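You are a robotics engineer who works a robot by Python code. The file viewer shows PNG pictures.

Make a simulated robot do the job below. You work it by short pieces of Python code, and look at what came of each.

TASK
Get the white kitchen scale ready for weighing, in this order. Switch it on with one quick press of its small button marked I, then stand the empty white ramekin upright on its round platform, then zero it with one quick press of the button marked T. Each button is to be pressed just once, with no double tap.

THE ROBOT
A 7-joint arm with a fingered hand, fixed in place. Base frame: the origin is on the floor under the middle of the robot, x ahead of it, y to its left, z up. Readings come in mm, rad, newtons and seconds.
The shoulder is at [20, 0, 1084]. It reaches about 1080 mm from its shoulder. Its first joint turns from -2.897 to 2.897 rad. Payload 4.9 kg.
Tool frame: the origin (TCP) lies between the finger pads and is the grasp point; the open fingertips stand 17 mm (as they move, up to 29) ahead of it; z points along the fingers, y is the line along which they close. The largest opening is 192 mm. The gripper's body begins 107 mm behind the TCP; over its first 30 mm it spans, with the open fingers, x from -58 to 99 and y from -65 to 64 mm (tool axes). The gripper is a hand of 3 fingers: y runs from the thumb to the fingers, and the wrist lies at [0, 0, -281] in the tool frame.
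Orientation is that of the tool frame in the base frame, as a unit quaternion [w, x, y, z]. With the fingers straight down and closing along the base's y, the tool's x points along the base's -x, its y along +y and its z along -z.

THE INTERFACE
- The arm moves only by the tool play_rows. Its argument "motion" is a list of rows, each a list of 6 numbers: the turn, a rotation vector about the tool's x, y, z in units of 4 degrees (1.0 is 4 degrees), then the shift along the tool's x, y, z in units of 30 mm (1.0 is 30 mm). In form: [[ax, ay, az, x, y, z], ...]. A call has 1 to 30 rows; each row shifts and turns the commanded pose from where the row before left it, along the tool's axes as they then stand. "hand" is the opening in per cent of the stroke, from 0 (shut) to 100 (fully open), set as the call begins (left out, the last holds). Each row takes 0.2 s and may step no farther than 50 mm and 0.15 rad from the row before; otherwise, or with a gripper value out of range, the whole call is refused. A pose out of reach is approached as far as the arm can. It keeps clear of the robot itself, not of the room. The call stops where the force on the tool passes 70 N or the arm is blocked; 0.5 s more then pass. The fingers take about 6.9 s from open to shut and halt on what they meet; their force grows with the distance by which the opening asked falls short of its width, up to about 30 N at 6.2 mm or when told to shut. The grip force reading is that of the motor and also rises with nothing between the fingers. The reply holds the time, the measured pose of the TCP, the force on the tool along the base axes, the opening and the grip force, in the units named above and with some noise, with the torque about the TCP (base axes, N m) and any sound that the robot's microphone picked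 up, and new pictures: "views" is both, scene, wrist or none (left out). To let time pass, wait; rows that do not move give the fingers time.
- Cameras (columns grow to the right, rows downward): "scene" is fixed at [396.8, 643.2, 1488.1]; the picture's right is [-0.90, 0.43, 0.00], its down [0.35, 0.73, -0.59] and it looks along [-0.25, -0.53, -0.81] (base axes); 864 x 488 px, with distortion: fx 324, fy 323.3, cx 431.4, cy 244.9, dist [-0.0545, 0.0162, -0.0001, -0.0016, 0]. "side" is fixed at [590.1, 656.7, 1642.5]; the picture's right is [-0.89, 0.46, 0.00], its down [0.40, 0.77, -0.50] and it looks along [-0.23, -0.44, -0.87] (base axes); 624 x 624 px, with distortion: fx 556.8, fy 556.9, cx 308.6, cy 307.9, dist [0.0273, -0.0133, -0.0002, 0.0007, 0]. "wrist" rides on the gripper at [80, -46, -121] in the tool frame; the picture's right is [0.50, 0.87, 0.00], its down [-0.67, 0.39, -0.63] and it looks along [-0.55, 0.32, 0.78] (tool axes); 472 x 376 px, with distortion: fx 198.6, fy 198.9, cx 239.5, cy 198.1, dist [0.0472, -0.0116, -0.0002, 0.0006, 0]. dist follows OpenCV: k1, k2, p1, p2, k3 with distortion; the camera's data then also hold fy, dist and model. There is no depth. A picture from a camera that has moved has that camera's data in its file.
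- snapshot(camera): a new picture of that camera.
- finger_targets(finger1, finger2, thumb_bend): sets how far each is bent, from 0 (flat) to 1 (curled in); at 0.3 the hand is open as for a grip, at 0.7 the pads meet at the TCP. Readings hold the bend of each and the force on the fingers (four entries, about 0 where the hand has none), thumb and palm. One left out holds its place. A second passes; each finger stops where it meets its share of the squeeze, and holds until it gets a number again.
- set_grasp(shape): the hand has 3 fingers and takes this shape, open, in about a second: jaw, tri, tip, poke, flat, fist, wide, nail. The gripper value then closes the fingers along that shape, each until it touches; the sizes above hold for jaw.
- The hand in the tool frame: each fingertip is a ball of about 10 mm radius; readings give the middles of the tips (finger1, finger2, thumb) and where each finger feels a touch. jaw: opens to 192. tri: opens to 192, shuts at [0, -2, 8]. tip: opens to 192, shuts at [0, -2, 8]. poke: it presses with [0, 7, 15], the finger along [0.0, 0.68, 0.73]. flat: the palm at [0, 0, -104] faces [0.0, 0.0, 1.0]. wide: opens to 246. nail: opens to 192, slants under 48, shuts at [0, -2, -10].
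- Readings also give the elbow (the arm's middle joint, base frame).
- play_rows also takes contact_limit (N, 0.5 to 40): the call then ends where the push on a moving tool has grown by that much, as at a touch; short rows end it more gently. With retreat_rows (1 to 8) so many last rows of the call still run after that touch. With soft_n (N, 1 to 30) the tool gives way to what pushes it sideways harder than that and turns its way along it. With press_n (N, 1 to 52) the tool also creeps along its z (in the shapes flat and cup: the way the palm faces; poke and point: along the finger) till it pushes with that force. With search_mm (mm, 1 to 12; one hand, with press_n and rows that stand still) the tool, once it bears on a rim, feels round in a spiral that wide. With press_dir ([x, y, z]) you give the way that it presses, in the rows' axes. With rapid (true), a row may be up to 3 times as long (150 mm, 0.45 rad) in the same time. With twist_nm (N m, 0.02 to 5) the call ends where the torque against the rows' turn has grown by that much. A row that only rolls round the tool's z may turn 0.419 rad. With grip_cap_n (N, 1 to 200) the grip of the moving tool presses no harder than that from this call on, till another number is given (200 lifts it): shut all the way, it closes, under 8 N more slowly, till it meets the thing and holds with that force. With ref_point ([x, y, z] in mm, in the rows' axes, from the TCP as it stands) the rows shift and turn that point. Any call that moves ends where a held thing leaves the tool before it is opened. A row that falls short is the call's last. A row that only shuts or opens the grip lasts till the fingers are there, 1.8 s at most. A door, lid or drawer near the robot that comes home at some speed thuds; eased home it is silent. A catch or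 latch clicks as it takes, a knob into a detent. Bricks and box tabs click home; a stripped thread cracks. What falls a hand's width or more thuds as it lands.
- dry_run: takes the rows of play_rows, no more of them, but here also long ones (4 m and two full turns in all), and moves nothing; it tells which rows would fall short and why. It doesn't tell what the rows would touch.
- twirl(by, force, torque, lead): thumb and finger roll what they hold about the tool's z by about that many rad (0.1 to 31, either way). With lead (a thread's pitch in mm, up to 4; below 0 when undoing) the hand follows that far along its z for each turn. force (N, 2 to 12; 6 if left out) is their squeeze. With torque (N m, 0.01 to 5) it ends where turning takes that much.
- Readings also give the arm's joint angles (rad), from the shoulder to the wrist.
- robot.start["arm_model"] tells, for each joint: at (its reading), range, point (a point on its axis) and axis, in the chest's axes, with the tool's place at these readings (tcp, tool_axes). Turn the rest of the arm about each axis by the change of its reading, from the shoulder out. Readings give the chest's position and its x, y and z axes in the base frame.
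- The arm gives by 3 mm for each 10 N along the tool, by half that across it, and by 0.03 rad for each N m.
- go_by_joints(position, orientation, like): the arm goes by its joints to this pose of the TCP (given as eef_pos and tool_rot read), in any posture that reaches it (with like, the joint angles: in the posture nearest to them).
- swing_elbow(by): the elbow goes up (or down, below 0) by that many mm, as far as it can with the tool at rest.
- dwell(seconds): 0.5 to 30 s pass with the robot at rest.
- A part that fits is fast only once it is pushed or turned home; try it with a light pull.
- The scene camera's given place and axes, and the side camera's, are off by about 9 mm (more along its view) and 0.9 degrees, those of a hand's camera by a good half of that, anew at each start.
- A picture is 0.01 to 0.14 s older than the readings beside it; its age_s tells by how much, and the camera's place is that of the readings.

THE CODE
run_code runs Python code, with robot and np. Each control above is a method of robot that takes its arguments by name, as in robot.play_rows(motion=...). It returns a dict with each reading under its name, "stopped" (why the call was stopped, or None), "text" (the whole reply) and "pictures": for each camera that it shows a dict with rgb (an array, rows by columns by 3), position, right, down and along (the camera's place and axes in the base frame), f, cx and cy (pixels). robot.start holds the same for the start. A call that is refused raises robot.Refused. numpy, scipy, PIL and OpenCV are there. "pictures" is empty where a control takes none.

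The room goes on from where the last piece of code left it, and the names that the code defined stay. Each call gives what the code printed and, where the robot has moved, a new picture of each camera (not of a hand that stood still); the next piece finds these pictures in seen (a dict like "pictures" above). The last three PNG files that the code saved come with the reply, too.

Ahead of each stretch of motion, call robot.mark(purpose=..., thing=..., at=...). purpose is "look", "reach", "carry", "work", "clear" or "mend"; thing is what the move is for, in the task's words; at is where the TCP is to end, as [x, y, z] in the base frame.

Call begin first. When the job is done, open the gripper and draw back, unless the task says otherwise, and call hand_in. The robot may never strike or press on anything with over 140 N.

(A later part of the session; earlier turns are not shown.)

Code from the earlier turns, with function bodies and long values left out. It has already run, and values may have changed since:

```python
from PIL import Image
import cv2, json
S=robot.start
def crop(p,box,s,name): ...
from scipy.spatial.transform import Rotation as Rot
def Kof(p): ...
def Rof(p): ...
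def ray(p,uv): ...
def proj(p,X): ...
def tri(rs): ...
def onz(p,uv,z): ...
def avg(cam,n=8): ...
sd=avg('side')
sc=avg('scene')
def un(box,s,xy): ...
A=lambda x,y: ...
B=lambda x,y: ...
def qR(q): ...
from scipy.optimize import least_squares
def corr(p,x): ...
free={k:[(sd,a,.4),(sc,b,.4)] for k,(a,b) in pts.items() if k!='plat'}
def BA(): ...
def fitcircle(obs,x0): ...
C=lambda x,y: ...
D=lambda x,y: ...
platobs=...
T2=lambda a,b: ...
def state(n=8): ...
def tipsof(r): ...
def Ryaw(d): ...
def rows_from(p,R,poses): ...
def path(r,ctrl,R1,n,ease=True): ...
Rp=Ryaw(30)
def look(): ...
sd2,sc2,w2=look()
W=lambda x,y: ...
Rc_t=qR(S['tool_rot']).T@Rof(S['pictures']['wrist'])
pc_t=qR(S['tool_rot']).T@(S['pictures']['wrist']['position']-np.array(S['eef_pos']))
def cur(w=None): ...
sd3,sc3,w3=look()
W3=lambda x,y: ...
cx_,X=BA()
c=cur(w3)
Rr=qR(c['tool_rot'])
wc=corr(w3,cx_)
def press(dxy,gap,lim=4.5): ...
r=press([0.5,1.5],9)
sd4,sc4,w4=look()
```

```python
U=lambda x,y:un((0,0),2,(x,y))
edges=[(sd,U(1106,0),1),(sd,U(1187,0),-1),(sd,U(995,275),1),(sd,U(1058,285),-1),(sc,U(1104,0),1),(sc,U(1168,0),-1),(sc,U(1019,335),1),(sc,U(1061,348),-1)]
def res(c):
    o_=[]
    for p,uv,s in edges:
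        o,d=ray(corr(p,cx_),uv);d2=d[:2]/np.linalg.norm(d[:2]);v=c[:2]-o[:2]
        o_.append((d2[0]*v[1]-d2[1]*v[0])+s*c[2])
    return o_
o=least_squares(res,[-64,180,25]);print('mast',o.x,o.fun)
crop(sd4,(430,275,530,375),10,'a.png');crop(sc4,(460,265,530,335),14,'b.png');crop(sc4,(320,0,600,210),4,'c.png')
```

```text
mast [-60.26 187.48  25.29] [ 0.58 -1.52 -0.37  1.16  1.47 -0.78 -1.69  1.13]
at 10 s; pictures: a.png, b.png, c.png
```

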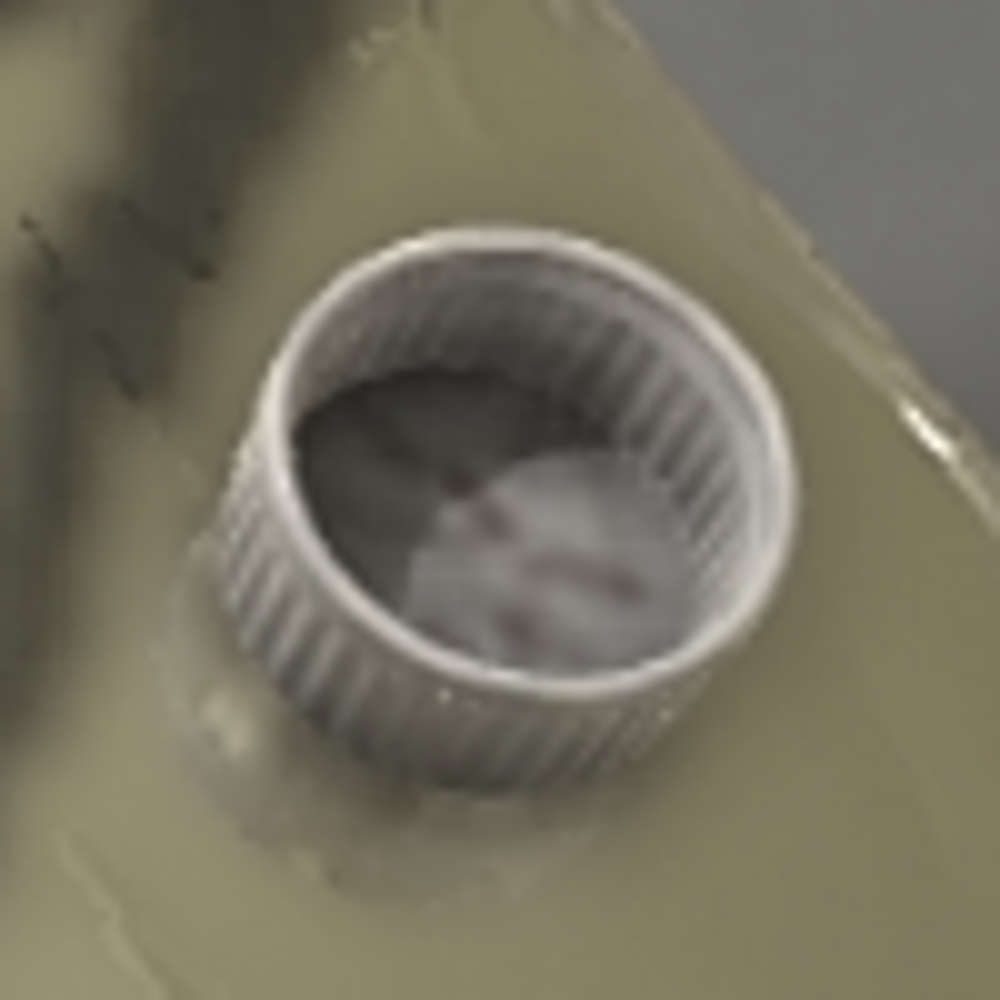

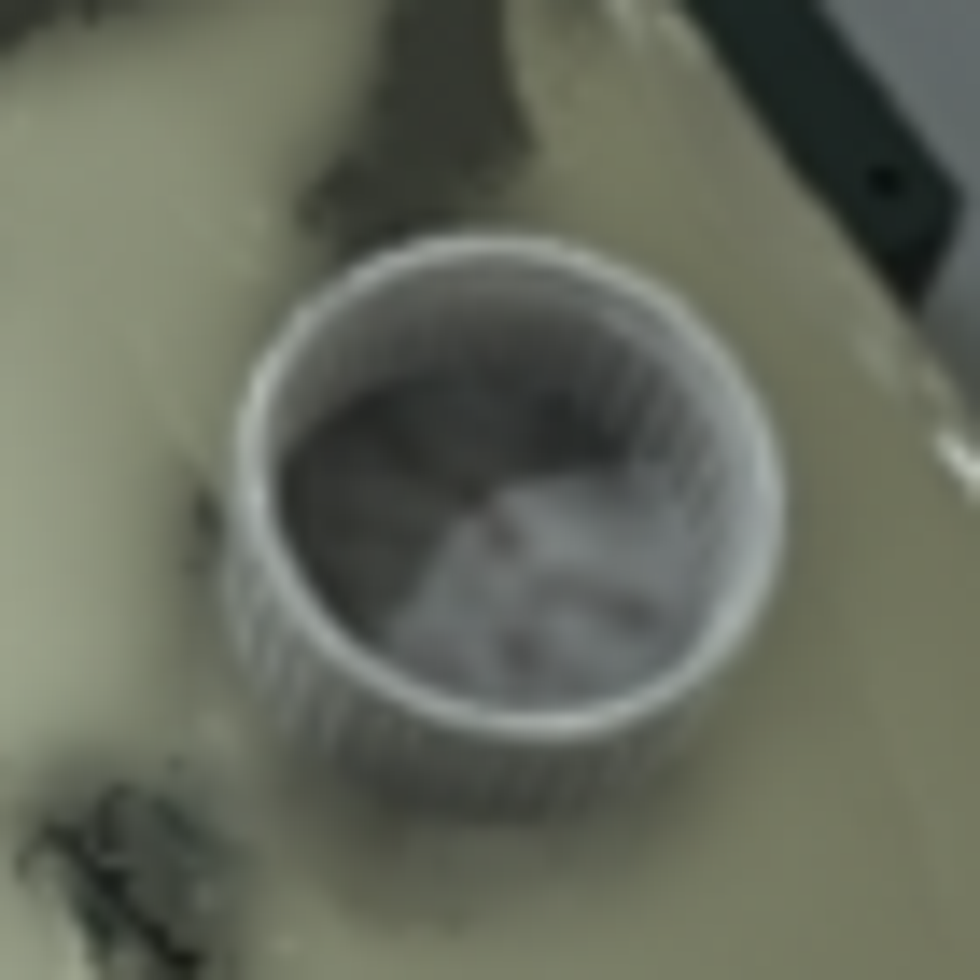

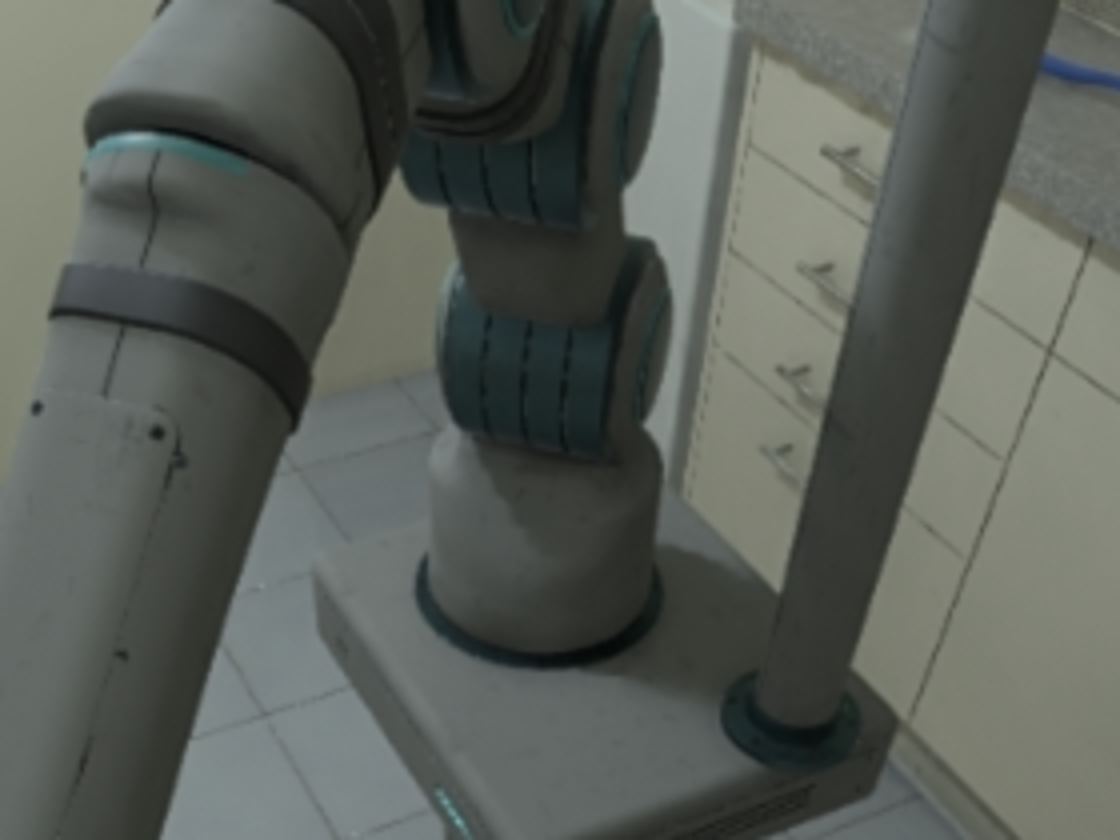

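```python
C=lambda x,y:un((430,275),10,(x,y));D=lambda x,y:un((460,265),14,(x,y))
rimobs=[(sd4,[C(*p) for p in[(500,226),(640,262),(750,360),(798,490),(750,620),(590,698),(450,677),(330,590),(258,440),(300,315),(400,243)]]),(sc4,[D(*p) for p in[(490,232),(640,270),(745,380),(786,510),(730,655),(540,743),(400,703),(280,600),(235,460),(290,318),(380,255)]])]
rim=fitcircle(rimobs,[130,410,810,45]);print(rim);rim=rim[0]
foot=[(sd4,[C(*p) for p in[(215,560),(250,660),(330,738),(420,783),(520,790),(620,760)]]),(sc4,[D(*p) for p in[(228,620),(290,745),(400,812),(500,828),(600,800)]])]
def res(c): return np.concatenate([[np.linalg.norm(onz(corr(p,cx_),uv,c[0])[:2]-rim[:2])-c[1] for uv in uvs] for p,uvs in foot])
o=least_squares(res,[765,42]);print('foot',o.x,o.fun)
for a,b in[((490,522),(503,537)),((518,627),(520,650)),((625,582),(635,612))]: print(tri([ray(corr(sd4,cx_),C(*a)),ray(corr(sc4,cx_),D(*b))]))
c=cur()
rows=path(c,[[250,400,900],[130,412,875]],Ryaw(45),15)
print(robot.dry_run(motion=rows+[[0,0,0,0,0,1.35]]*2)['text'])
```

```text
(array([129.28, 412.01, 811.66,  44.74]), np.float64(1.5163561362079392))
foot [768.46  42.44] [ 0.28 -0.   -0.76 -0.33 -0.89 -0.56 -0.51  1.08  0.87  0.84 -0.01]
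(array([119.37, 406.75, 769.39]), [0.4, 0.4])
(array([129.03, 426.49, 772.23]), [0.5, 0.5])
(array([107.91, 428.9 , 772.76]), [1.0, 1.0])
every row is in reach
fingertips at the last pose, as now bent (base frame): [[103.0, 400.0, 834.0], [137.0, 434.0, 833.0], [130.0, 407.0, 786.0]]
at 10 s; pictures: scene, wrist, side
```

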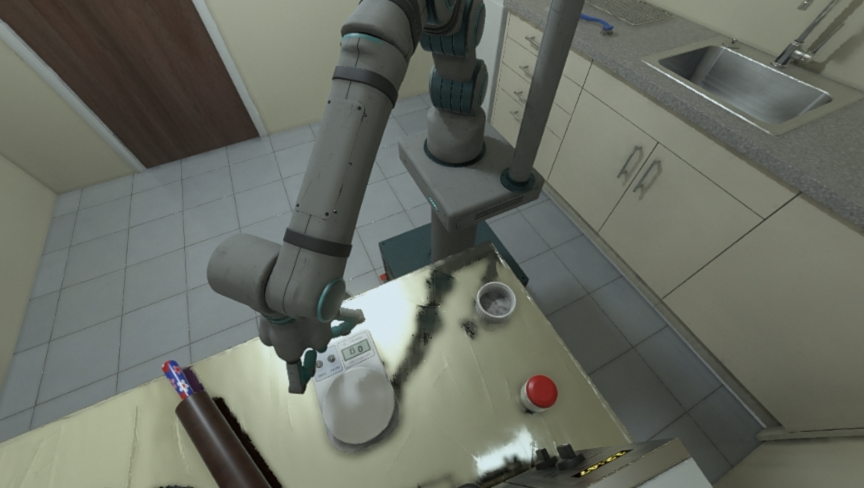

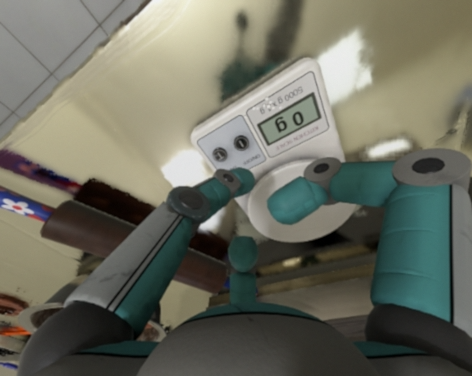

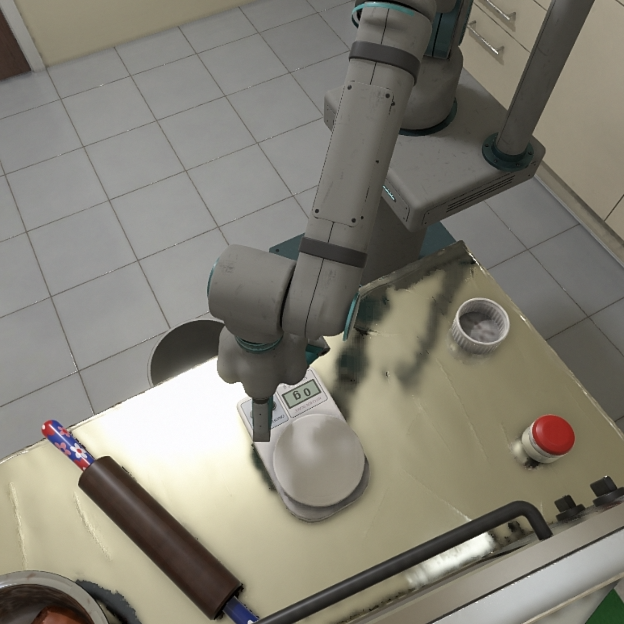

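```python
robot.mark(purpose="reach",thing="white ramekin",at=[130,412,862])
r=robot.set_grasp(shape="tri")
c=cur()
r=robot.play_rows(motion=path(c,[[200,405,910],[130,412,862]],Rp,15),hand=70);print(r['text'])
sd5,sc5,w5=look();print(cur(w5))
def circ(c_,z,rad): 
    a=np.linspace(0,2*np.pi,36,endpoint=False);return np.c_[c_[0]+rad*np.cos(a),c_[1]+rad*np.sin(a),np.full(36,z)]
def over(p,box,s,name,Xs):
    crop(p,box,s,name);im=np.array(Image.open(name))
    for uv in proj(corr(p,cx_),Xs): cv2.circle(im,(int((uv[0]-box[0]+.5)*s),int((uv[1]-box[1]+.5)*s)),2,(255,0,0),-1)
    Image.fromarray(im).save(name)
over(w5,(160,80,330,250),6,'a.png',np.r_[circ(rim,rim[2],44),circ(rim,767,42)])
```

```text
time: 14.8
eef_pos: [129.5, 407.9, 861.6]
tool_rot: [-0.001, -0.261, 0.965, -0.002]
force: [0.2, 0.5, 0.5]
torque: [0.03, -0.02, 0.01]
opening: 134.6
gripper_force: 0.0
shape: tri
bend: [0.42, 0.42, 0.42]
finger forces: [0.0, 0.0, 0.0, 0.1, 0.0, 0.0]
fingertips: [[66.2, 37.1, 7.6], [-66.6, 37.7, 8.7], [-0.1, -76.7, 7.9]]
joint angles: [-1.468, -0.045, 0.424, 1.991, 0.003, 0.775, -0.634]
elbow: [30.2, 97.2, 1417.5]
joints allow a turn about the tool's z of: [3.491, -2.269]
chest position: [-0.2, -1.4, 1084.0]
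chest axes: [[1.0, 0.0, 0.0], [0.0, 1.0, -0.0001], [0.0, 0.0001, 1.0]]
{'eef_pos': array([129.35, 408.8 , 861.2 ]), 'tool_rot': [np.float64(-0.001926419689156237), np.float64(-0.2601928946768002), np.float64(0.9655540468089593), np.float64(-0.0011528910317045325)]}
at 15 s; pictures: scene, wrist, side, a.png
```

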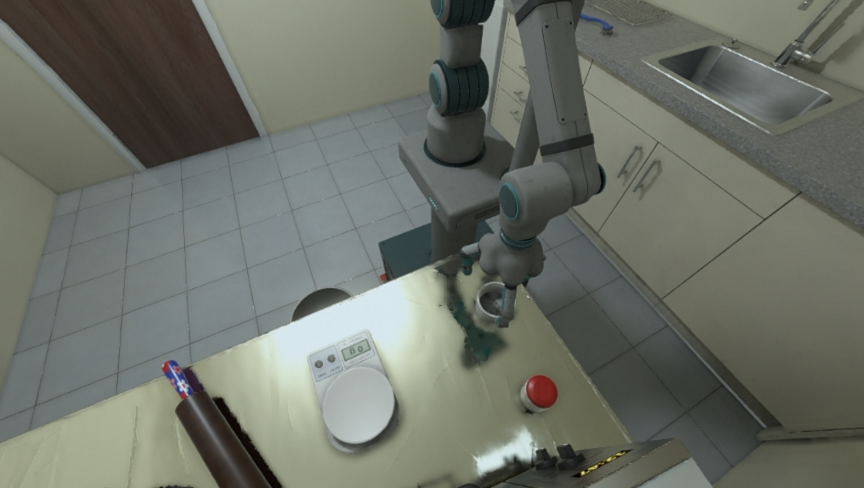

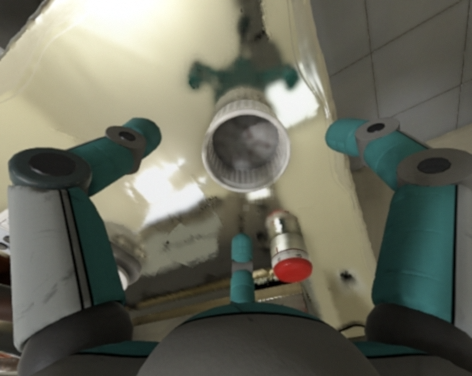

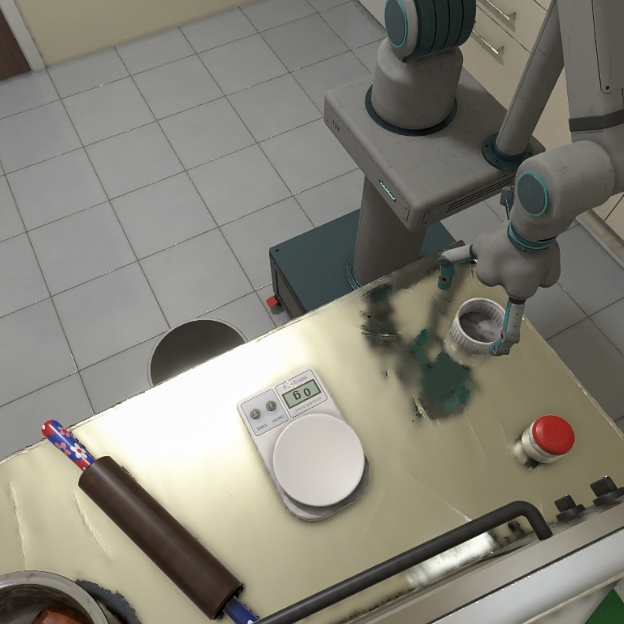

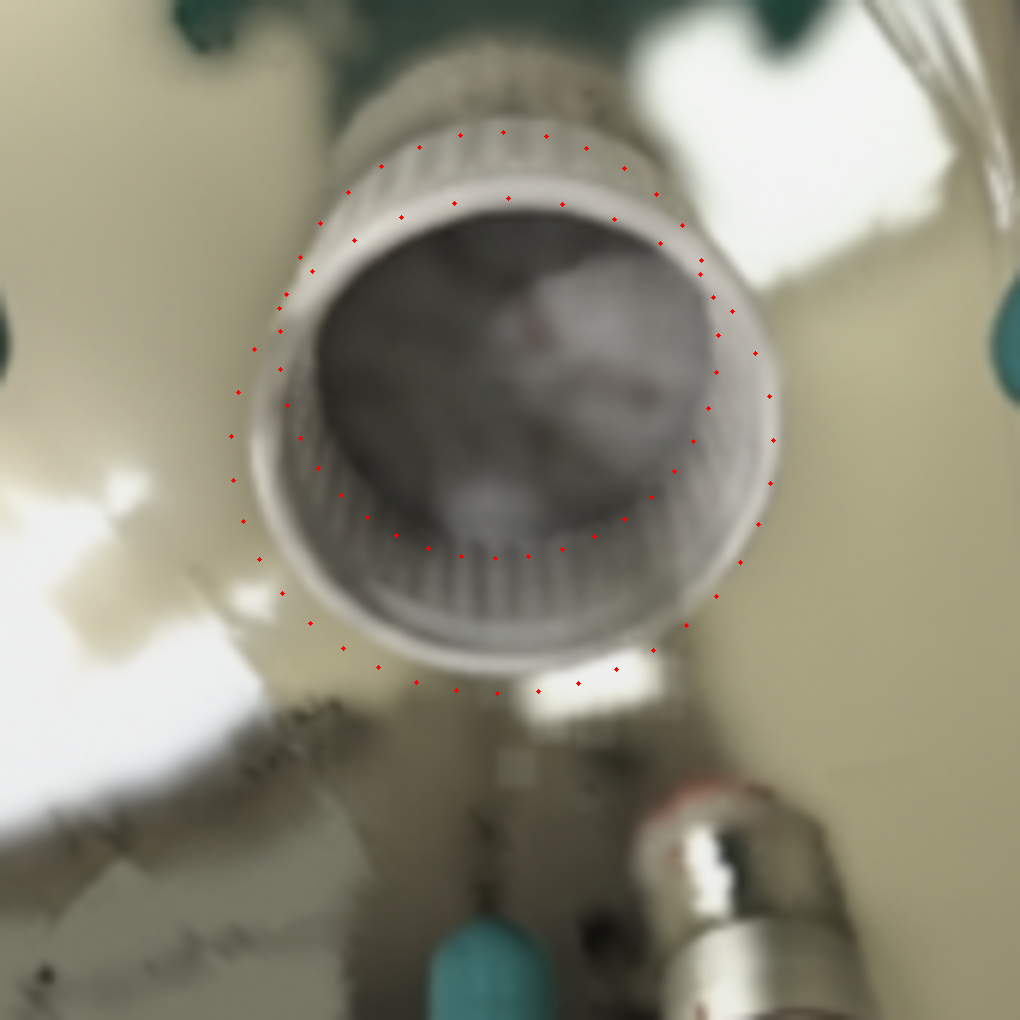

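```python
E=lambda x,y:un((160,80),6,(x,y))
wobs=[(w5,[E(*p) for p in[(520,177),(640,203),(735,280),(782,400),(757,530),(670,630),(500,675),(380,643),(290,565),(250,440),(275,325),(330,250),(410,200)]])]
rim2=fitcircle(rimobs+wobs*2,rim);print(rim2);rim2=rim2[0]
fw_=[E(*p) for p in[(520,117),(400,148),(640,160)]]
for z in(760,764,768): print(z,[np.linalg.norm(onz(corr(w5,cx_),uv,z)[:2]-rim2[:2]).round(1) for uv in fw_],np.mean([np.linalg.norm(onz(corr(p,cx_),uv,z)[:2]-rim2[:2]) for p,u in foot for uv in u]))
```

```text
(array([126.97, 411.43, 807.91,  44.44]), np.float64(1.817286250062324))
760 [np.float64(41.1), np.float64(41.0), np.float64(41.2)] 41.033795434420085
764 [np.float64(41.9), np.float64(41.7), np.float64(41.8)] 42.49870006364122
768 [np.float64(42.8), np.float64(42.5), np.float64(42.4)] 44.00717712835408
at 15 s; pictures: none, as the robot has not moved
```

```python
robot.mark(purpose="reach",thing="white ramekin",at=[127,411,794])
r=robot.play_rows(motion=path(cur(w5),[[127.2,411.5,794]],Rp,6),hand=58);print(r['text'])
if r['stopped'] is None and np.linalg.norm(r['force'])<3 and max(r['finger forces'])<1:
    r=robot.play_rows(motion=[[0]*6],hand=0,grip_cap_n=12);print(r['text'])
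```

```text
time: 16.4
eef_pos: [128.0, 410.3, 795.5]
tool_rot: [0.001, -0.261, 0.965, 0.001]
force: [0.8, 0.6, 0.7]
torque: [0.0, 0.01, 0.02]
opening: 110.8
gripper_force: 0.1
shape: tri
bend: [0.47, 0.47, 0.47]
finger forces: [0.0, 0.0, 0.1, 0.0, 0.0, 0.1]
fingertips: [[56.7, 33.1, 6.6], [-56.6, 32.5, 7.5], [-0.3, -64.3, 6.8]]
joint angles: [-1.475, 0.061, 0.499, 1.962, 0.0, 0.616, -0.627]
elbow: [32.4, 143.4, 1395.4]
joints allow a turn about the tool's z of: [3.491, -2.269]
chest position: [-0.2, -1.4, 1084.0]
chest axes: [[1.0, 0.0, 0.0], [0.0, 1.0, -0.0001], [0.0, 0.0001, 1.0]]
time: 18.1
eef_pos: [128.1, 410.4, 795.3]
tool_rot: [0.001, -0.261, 0.965, 0.001]
force: [0.6, 0.1, 0.4]
mean force: [0.19, 0.0, -0.08]
torque: [-0.07, -0.01, 0.04]
opening: 81.5
gripper_force: 11.8
shape: tri
bend: [0.53, 0.53, 0.53]
finger forces: [9.0, 9.7, 0.0, 0.0, 9.2, 0.0]
fingertips: [[43.2, 24.9, 6.6], [-45.2, 25.2, 6.5], [-0.2, -49.5, 6.2]]
touch: [[37.2, 21.8, 6.8], [-37.9, 22.5, 7.3], [0.0, -41.6, 6.8]]
joint angles: [-1.473, 0.061, 0.499, 1.962, 0.0, 0.616, -0.627]
elbow: [34.4, 141.4, 1394.1]
joints allow a turn about the tool's z of: [3.491, -2.269]
chest position: [-0.2, -1.4, 1084.0]
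chest axes: [[1.0, 0.0, 0.0], [0.0, 1.0, -0.0001], [0.0, 0.0001, 1.0]]
at 18 s; pictures: scene, wrist, side
```

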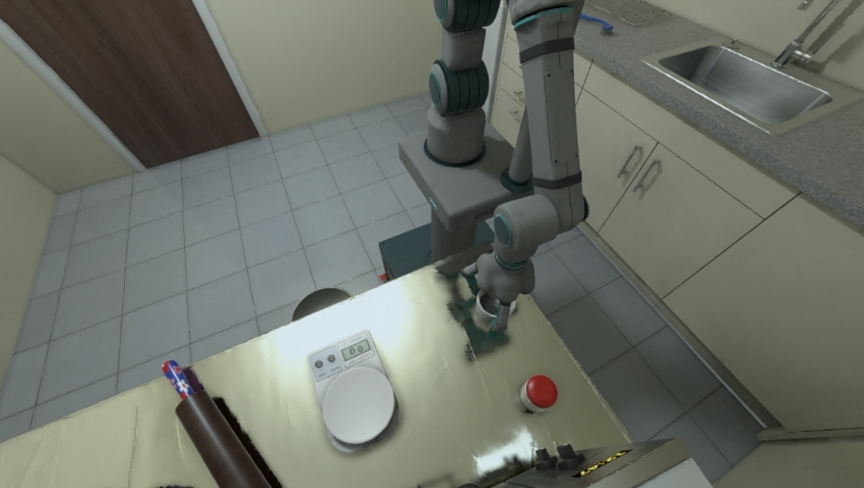

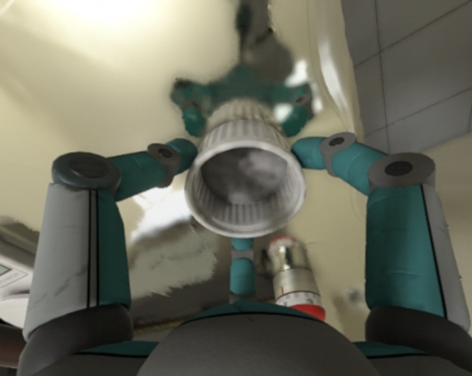

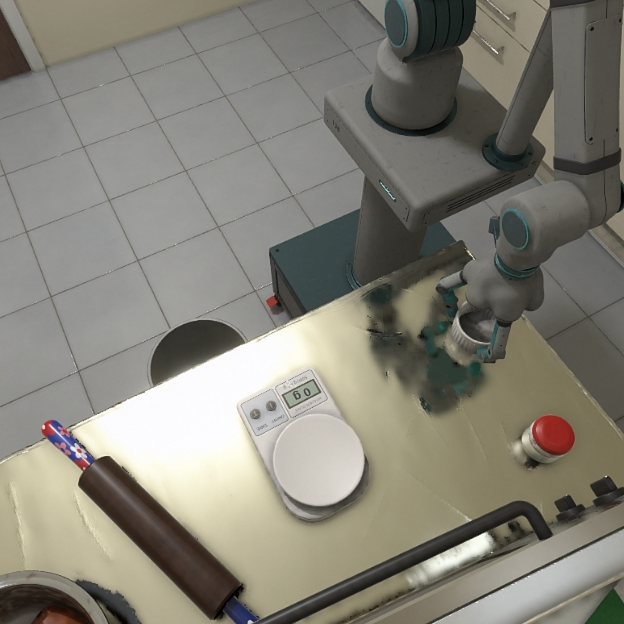

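```python
wg=avg('wrist');wg['cam']=2
pw=[(w2,[un((0,0),3,p) for p in[(880,743),(790,715),(748,655),(980,722),(1050,672),(800,537),(880,502)]])]
pl=fitcircle(platobs+pw,[482,480,800,70]);print(pl);pl=pl[0]
assert abs(pl[2]-801)<6 and np.linalg.norm(pl[:2]-[482,481])<6
tgt=[pl[0],pl[1],pl[2]+33+13]
robot.mark(purpose="carry",thing="white ramekin",at=[float(v) for v in tgt])
r=robot.play_rows(motion=path(cur(wg),[[128,411,925],[pl[0]-20,pl[1]-5,925],tgt],Rp,20));print(r['text'])
sd6,sc6,w6=look();print(cur(w6))
over(w6,(140,70,350,260),5,'a.png',circ(pl,pl[2],pl[3]));crop(sc6,(280,320,440,488),6,'b.png')
```

```text
(array([481.68, 479.88, 798.1 ,  69.75]), np.float64(2.3674063984610285))
time: 22.4
eef_pos: [481.5, 478.6, 843.4]
tool_rot: [0.003, -0.257, 0.966, 0.001]
force: [-0.4, -0.3, -1.6]
torque: [-0.02, 0.01, 0.02]
opening: 81.4
gripper_force: 11.9
shape: tri
bend: [0.53, 0.53, 0.53]
finger forces: [9.3, 10.0, 0.0, 0.1, 9.8, 0.0]
fingertips: [[43.2, 24.9, 6.6], [-45.2, 25.2, 6.5], [-0.2, -49.5, 6.2]]
touch: [[36.9, 21.8, 6.3], [-37.7, 23.6, 7.2], [0.9, -42.1, 6.8]]
joint angles: [-0.906, 0.651, 0.271, 1.182, -0.002, 1.031, -1.185]
elbow: [189.5, 222.5, 1306.9]
joints allow a turn about the tool's z of: [4.189, -1.745]
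chest position: [-0.1, -1.4, 1084.0]
chest axes: [[1.0, 0.0, -0.0001], [0.0, 1.0, -0.0001], [0.0001, 0.0001, 1.0]]
{'eef_pos': array([480.89, 480.78, 844.65]), 'tool_rot': [np.float64(0.0016768723230133448), np.float64(-0.2572930947553169), np.float64(0.9663319317659536), np.float64(0.0002216752671054567)]}
at 22 s; pictures: scene, wrist, side, a.png, b.png
```

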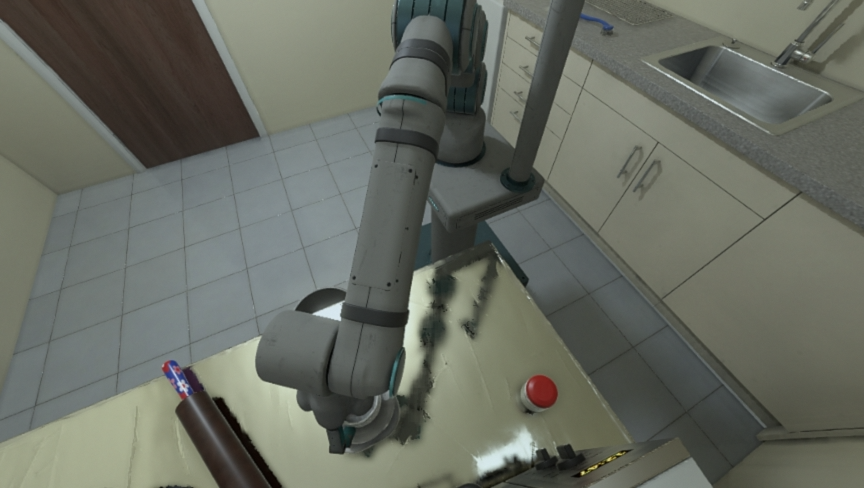

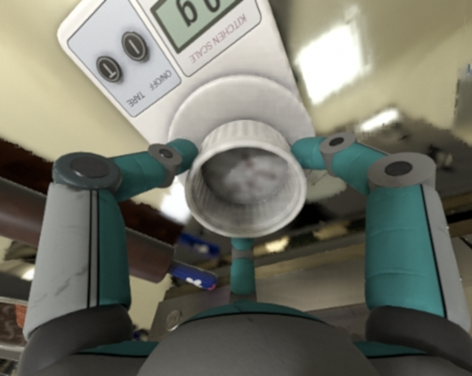

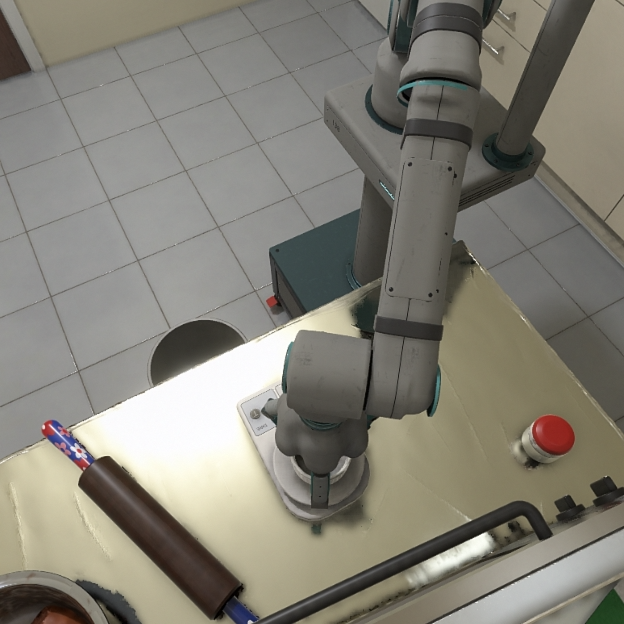

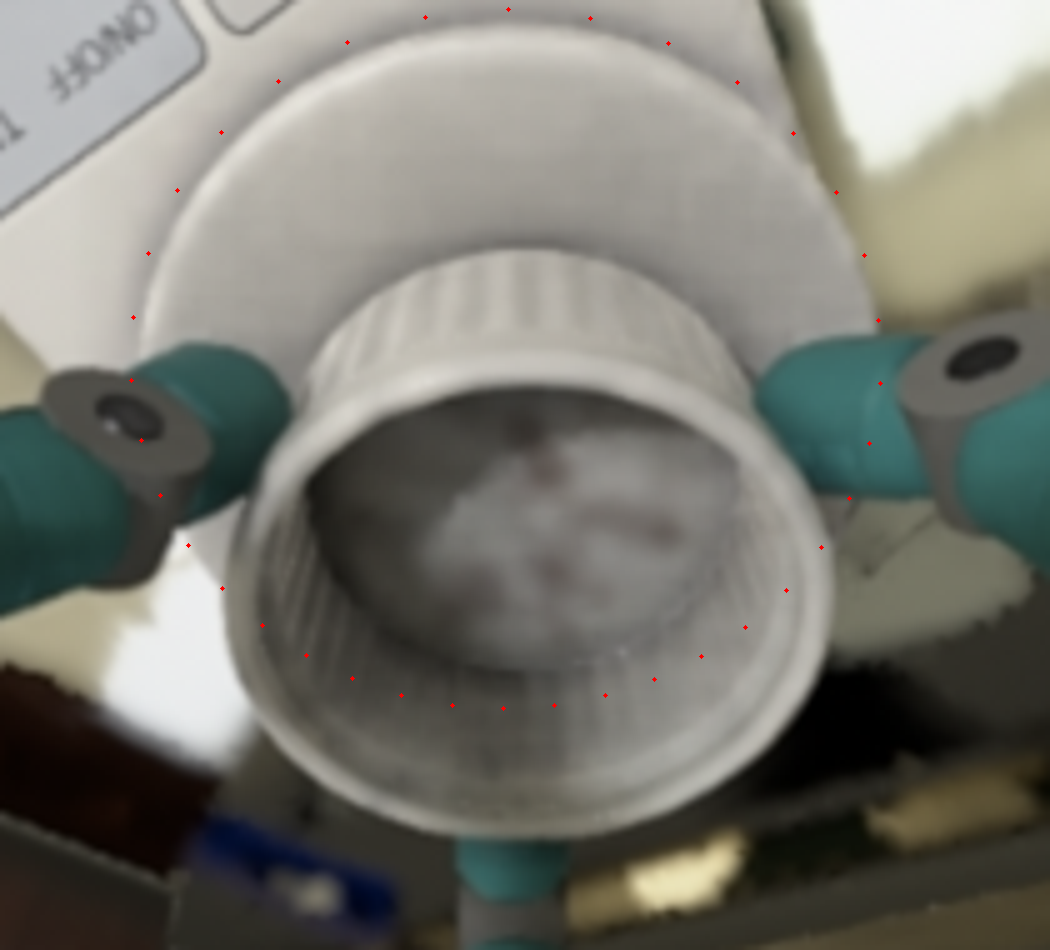

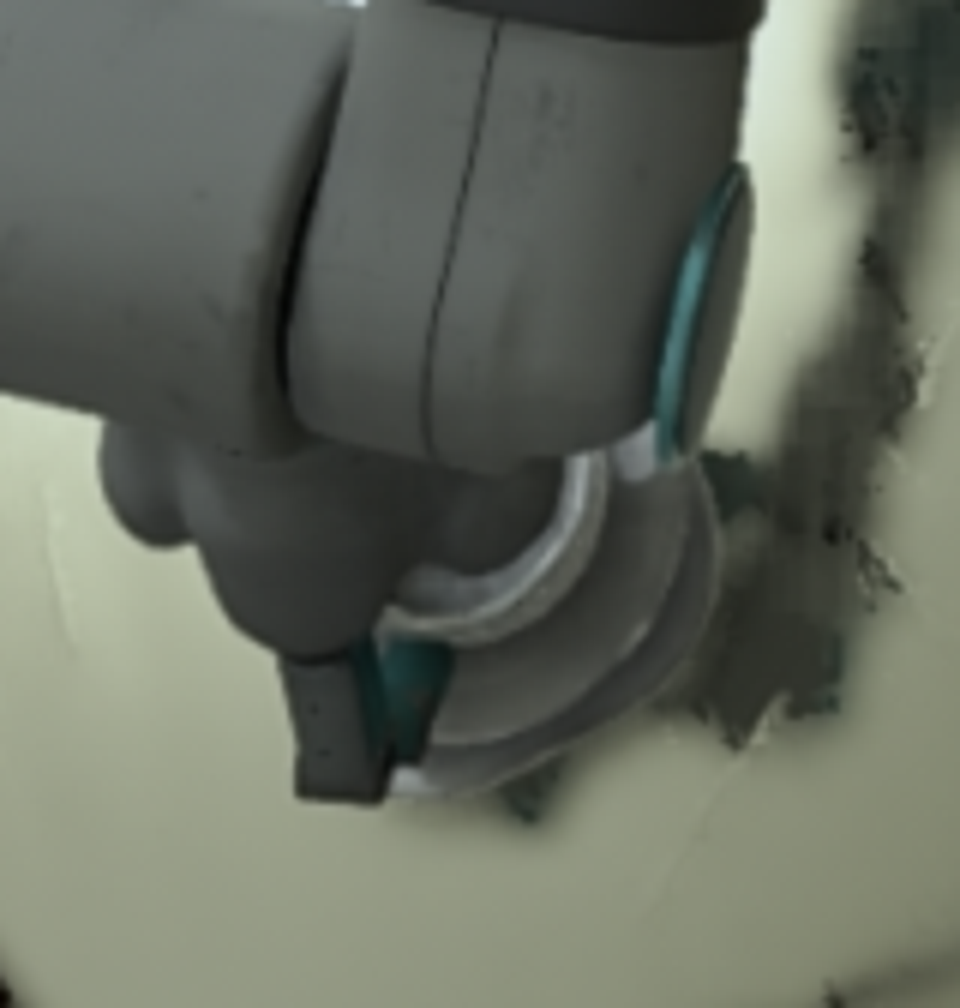

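```python
robot.mark(purpose="carry",thing="white ramekin",at=[481.5,479,832])
r=robot.play_rows(motion=[[0,0,0,0,0,2/30]]*2+[[0,0,0,0,0,1.3/30]]*13,contact_limit=2.5);print(r['text'])
```

```text
time: 24.8
eef_pos: [483.2, 480.1, 835.3]
tool_rot: [0.003, -0.257, 0.966, 0.001]
force: [-0.7, -0.4, -0.3]
torque: [-0.05, 0.0, -0.02]
opening: 81.4
gripper_force: 12.1
shape: tri
bend: [0.53, 0.53, 0.53]
finger forces: [10.0, 10.2, 0.1, 0.0, 10.0, 0.0]
fingertips: [[43.2, 24.9, 6.6], [-45.2, 25.2, 6.5], [-0.2, -49.5, 6.2]]
touch: [[35.7, 21.7, 6.3], [-37.9, 23.9, 6.9], [1.1, -42.4, 6.7]]
joint angles: [-0.908, 0.663, 0.276, 1.176, -0.003, 1.021, -1.183]
elbow: [194.9, 224.1, 1301.9]
joints allow a turn about the tool's z of: [4.189, -1.745]
chest position: [-0.1, -1.4, 1084.0]
chest axes: [[1.0, 0.0, -0.0001], [0.0, 1.0, -0.0001], [0.0001, 0.0001, 1.0]]
stopped in row 9: the force on the tool changed by as much as was asked; the commanded pose now lies on the row's line, as far along as the tool got
at 25 s; pictures: scene, wrist, side
```

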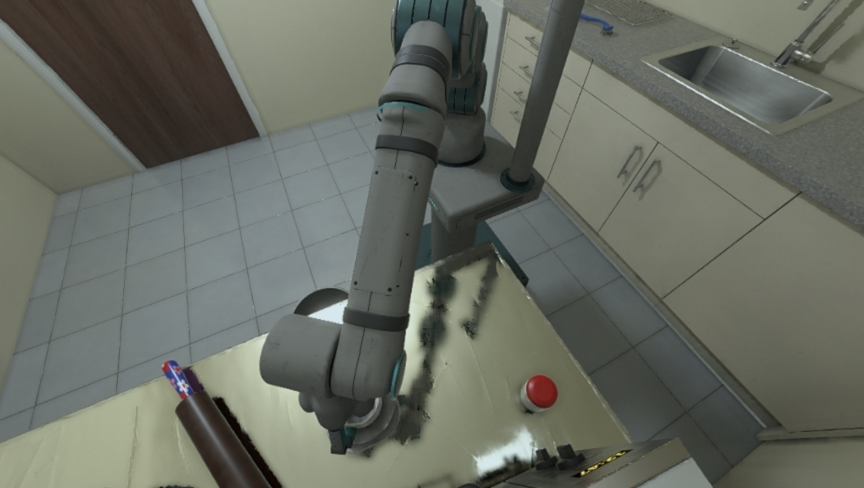

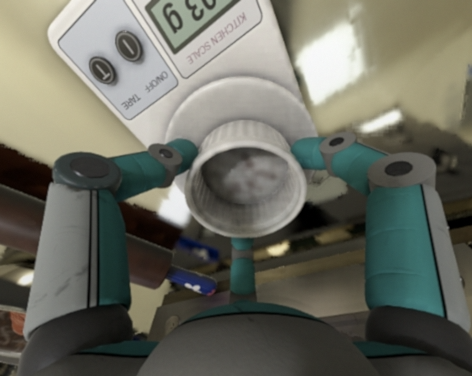

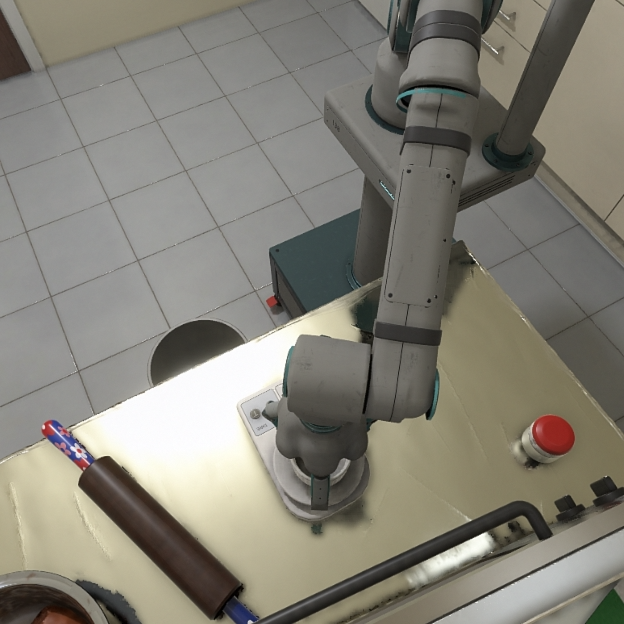

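```python
robot.mark(purpose="clear",thing="white ramekin",at=[535,368,890])
r=robot.play_rows(motion=[[0]*6],hand=62);print(r['opening'],r['finger forces'],r['force'],r['time'])
assert r['opening']>105 and max(r['finger forces'])<1
c=cur();p=c['eef_pos']
r=robot.play_rows(motion=path(c,[[p[0],p[1],895],[p[0],p[1],915],[510,420,905],[535,368.5,890]],Rp,11),grip_cap_n=200);print(r['text'])
robot.mark(purpose="reach",thing="button marked T",at=[535,368.5,815])
r=robot.set_grasp(shape="poke");print(r['text'])
sd7,sc7,w7=look();print(cur(w7));print(proj(corr(w7,cx_),[X[k] for k in('I','T','d1','d2','d3','d4')]))
crop(w7,(200,60,370,230),6,'a.png')
```

```text
117.9 [0.0, 0.0, 0.0, 0.1, 0.0, 0.0] [0.0, 0.9, 0.3] 25.9
time: 28.7
eef_pos: [535.1, 368.0, 891.0]
tool_rot: [0.001, -0.262, 0.965, -0.001]
force: [0.2, 0.2, -1.1]
torque: [-0.02, 0.01, -0.01]
opening: 118.0
gripper_force: 0.0
shape: tri
bend: [0.45, 0.46, 0.45]
finger forces: [0.0, 0.1, 0.0, 0.1, 0.1, 0.1]
fingertips: [[60.1, 34.8, 6.9], [-58.8, 33.5, 7.6], [0.0, -69.3, 6.7]]
joint angles: [-0.73, 0.496, 0.286, 1.3, -0.003, 1.058, -1.37]
elbow: [198.8, 159.9, 1342.6]
joints allow a turn about the tool's z of: [4.363, -1.571]
chest position: [-0.1, -1.4, 1084.0]
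chest axes: [[1.0, 0.0, -0.0001], [0.0, 1.0, -0.0001], [0.0001, 0.0001, 1.0]]
time: 30.3
eef_pos: [535.2, 368.0, 891.1]
tool_rot: [0.001, -0.262, 0.965, -0.001]
force: [-0.6, 0.3, 0.1]
torque: [0.04, 0.01, -0.01]
opening: 0.1
gripper_force: 0.2
shape: poke
bend: [0.77, 0.77, 0.92]
finger forces: [0.1, 0.1, 0.1, 0.1, 0.1, 0.0]
fingertips: [[22.1, 12.9, -36.8], [-22.4, 14.2, -37.7], [0.3, 1.3, 7.5]]
joint angles: [-0.73, 0.496, 0.286, 1.3, -0.003, 1.058, -1.372]
elbow: [198.8, 159.9, 1342.6]
chest position: [-0.1, -1.4, 1084.0]
chest axes: [[1.0, 0.0, -0.0001], [0.0, 1.0, -0.0001], [0.0001, 0.0001, 1.0]]
{'eef_pos': array([534.06, 367.96, 891.19]), 'tool_rot': [np.float64(0.0014528865300974508), np.float64(-0.26169970855804703), np.float64(0.9651479958976055), np.float64(-0.0007054616924636243)]}
[[262.49 125.09]
 [241.13 136.83]
 [278.91 105.95]
 [334.68  74.04]
 [340.21  99.63]
 [287.76 128.03]]
at 30 s; pictures: scene, wrist, side, a.png
```

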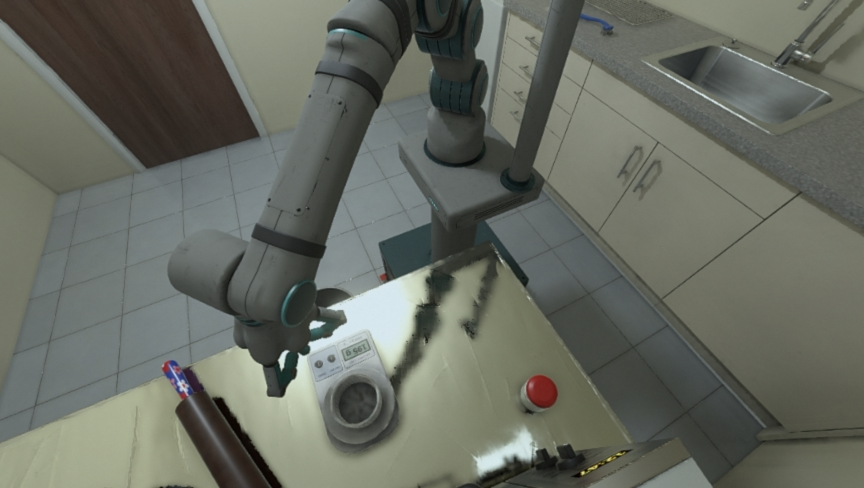

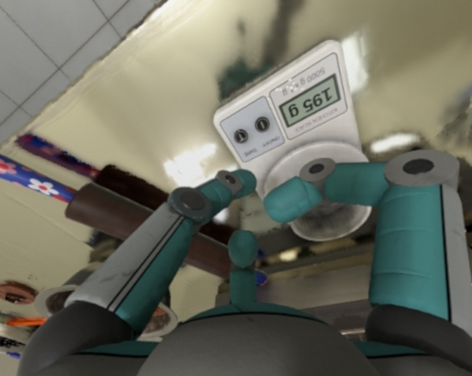

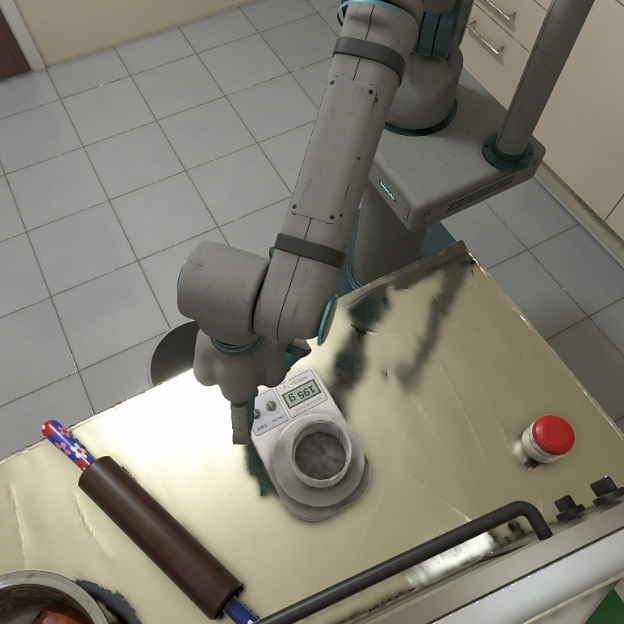

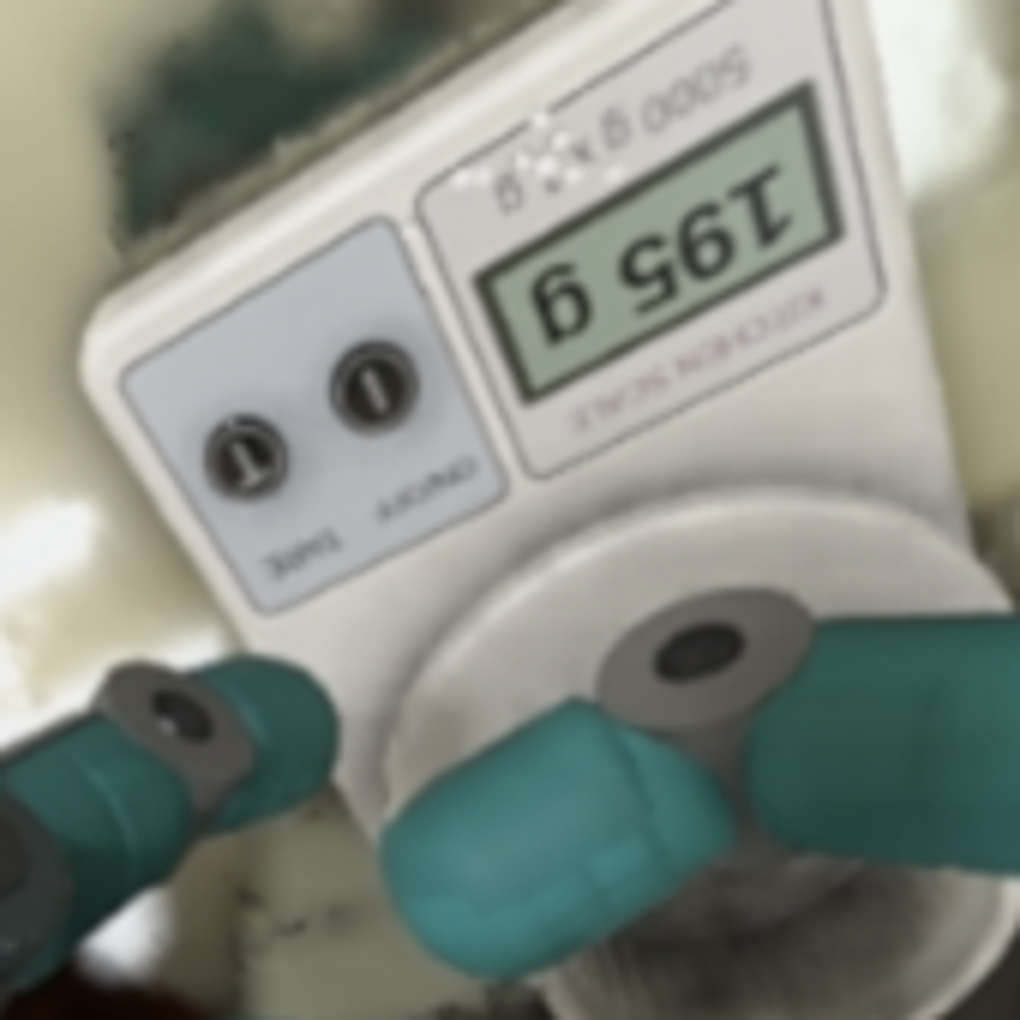

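```python
robot.mark(purpose="reach",thing="button marked T",at=[535,369,815])
r=robot.play_rows(motion=path(cur(w7),[[535,369.3,815]],Rp,6))
c=cur();print(r['eef_pos'],c['eef_pos'],r['force'],r['stopped'])
d=np.array([535,369.3])-c['eef_pos'][:2];gap=c['eef_pos'][2]-806.2
assert np.linalg.norm(d)<3.5 and 6<gap<13 and r['stopped'] is None
robot.mark(purpose="work",thing="button marked T",at=[535,369,804])
r=press(d,gap+1);print(r['text'])
sd8,sc8,w8=look();crop(w8,(200,60,370,230),5,'a.png')
```

```text
[535.3, 368.3, 814.5] [534.75 370.31 814.81] [0.6, 0.1, 0.2] None
time: 34.8
eef_pos: [537.3, 367.6, 869.3]
tool_rot: [0.002, -0.258, 0.966, 0.0]
force: [0.4, -0.5, 0.9]
torque: [-0.01, 0.04, 0.03]
opening: 0.1
gripper_force: 0.0
shape: poke
bend: [0.77, 0.76, 0.91]
finger forces: [0.0, 0.0, 0.0, 0.0, 0.0, 0.0]
fingertips: [[23.8, 13.6, -38.2], [-24.3, 14.3, -39.7], [0.1, 0.3, 7.9]]
joint angles: [-0.726, 0.515, 0.307, 1.297, -0.003, 1.021, -1.365]
elbow: [204.3, 165.3, 1333.9]
joints allow a turn about the tool's z of: [4.363, -1.571]
a touch in row 7; it went on from row 10
chest position: [-0.1, -1.4, 1084.0]
chest axes: [[1.0, 0.0, -0.0001], [0.0, 1.0, -0.0001], [0.0001, 0.0001, 1.0]]
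heard: click
at 35 s; pictures: scene, wrist, side, a.png
```

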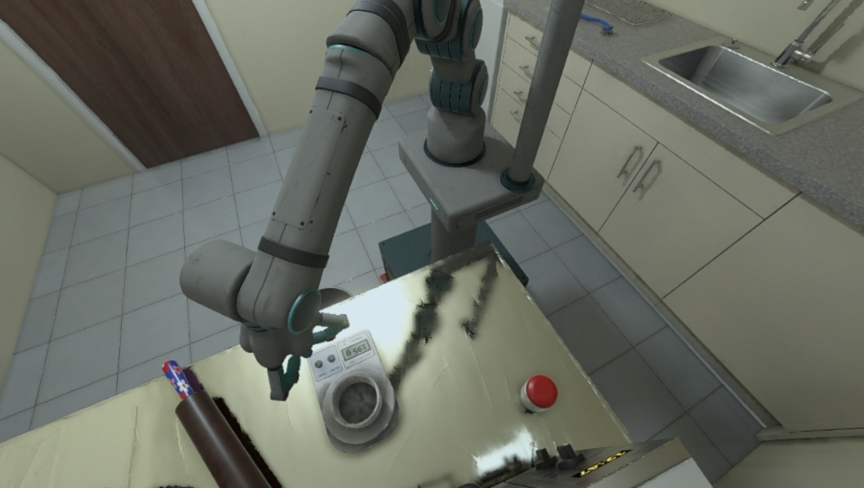

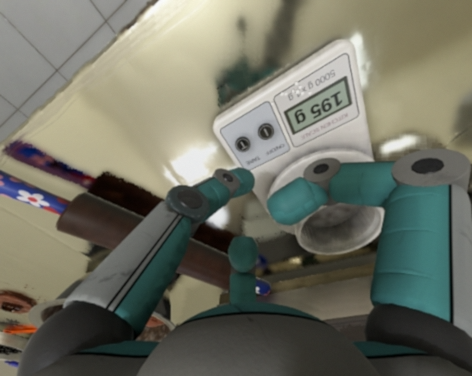

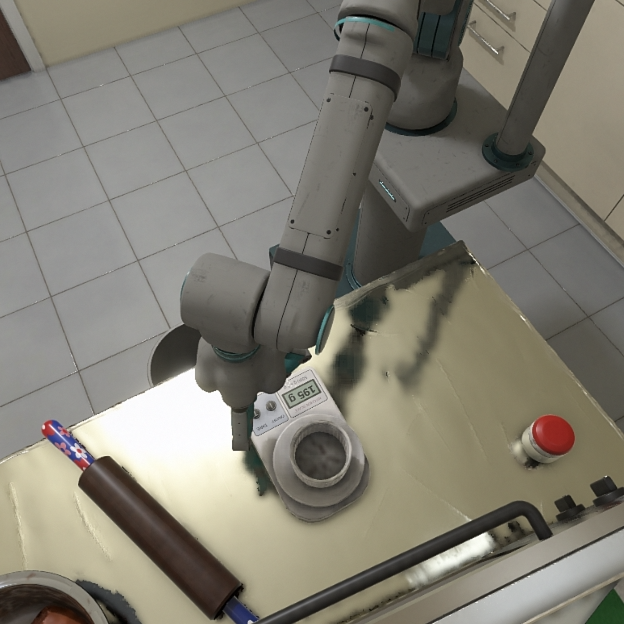

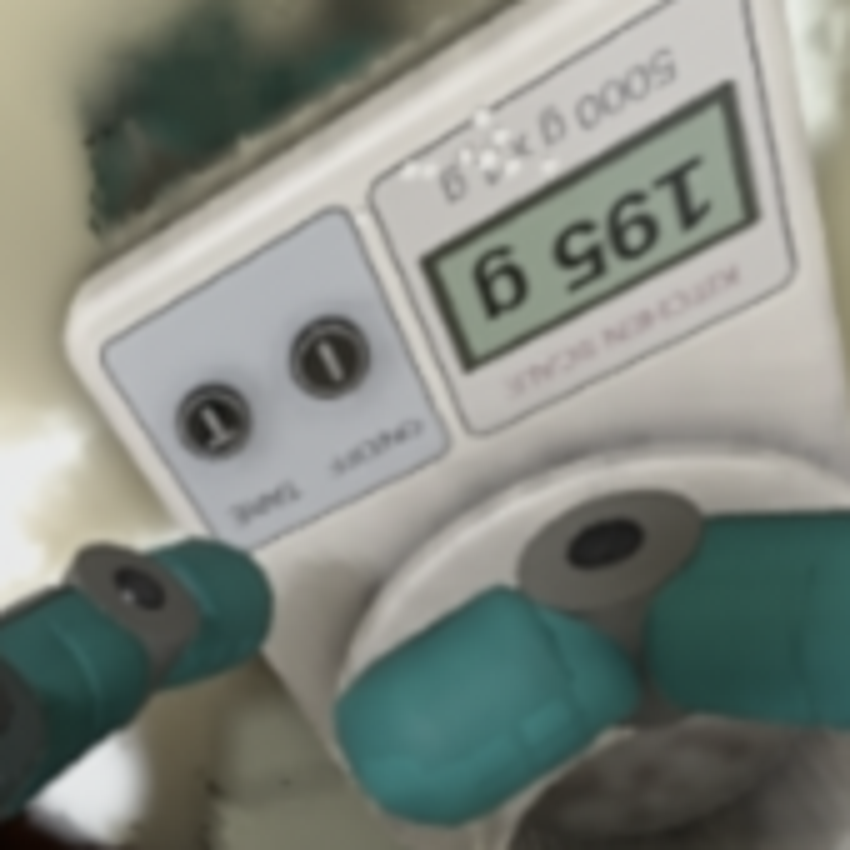

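```python
r=robot.dwell(seconds=2);print(r['text'])
w9=avg('wrist',3);crop(w9,(200,60,370,230),5,'a.png')
```

```text
time: 36.8
eef_pos: [537.1, 367.2, 867.9]
tool_rot: [0.001, -0.258, 0.966, -0.001]
force: [0.1, -0.5, -0.2]
mean force: [-0.15, -0.12, -0.1]
torque: [0.01, 0.02, 0.04]
opening: 0.1
gripper_force: 0.1
shape: poke
bend: [0.77, 0.76, 0.91]
finger forces: [0.1, 0.0, 0.1, 0.0, 0.1, 0.1]
fingertips: [[23.8, 13.6, -38.2], [-24.3, 14.3, -39.7], [0.1, 0.3, 7.9]]
joint angles: [-0.726, 0.518, 0.305, 1.293, -0.003, 1.023, -1.365]
elbow: [203.0, 168.7, 1335.8]
chest position: [-0.1, -1.4, 1084.0]
chest axes: [[1.0, 0.0, -0.0001], [0.0, 1.0, -0.0001], [0.0001, 0.0001, 1.0]]
at 37 s; pictures: scene, wrist, side, a.png
```

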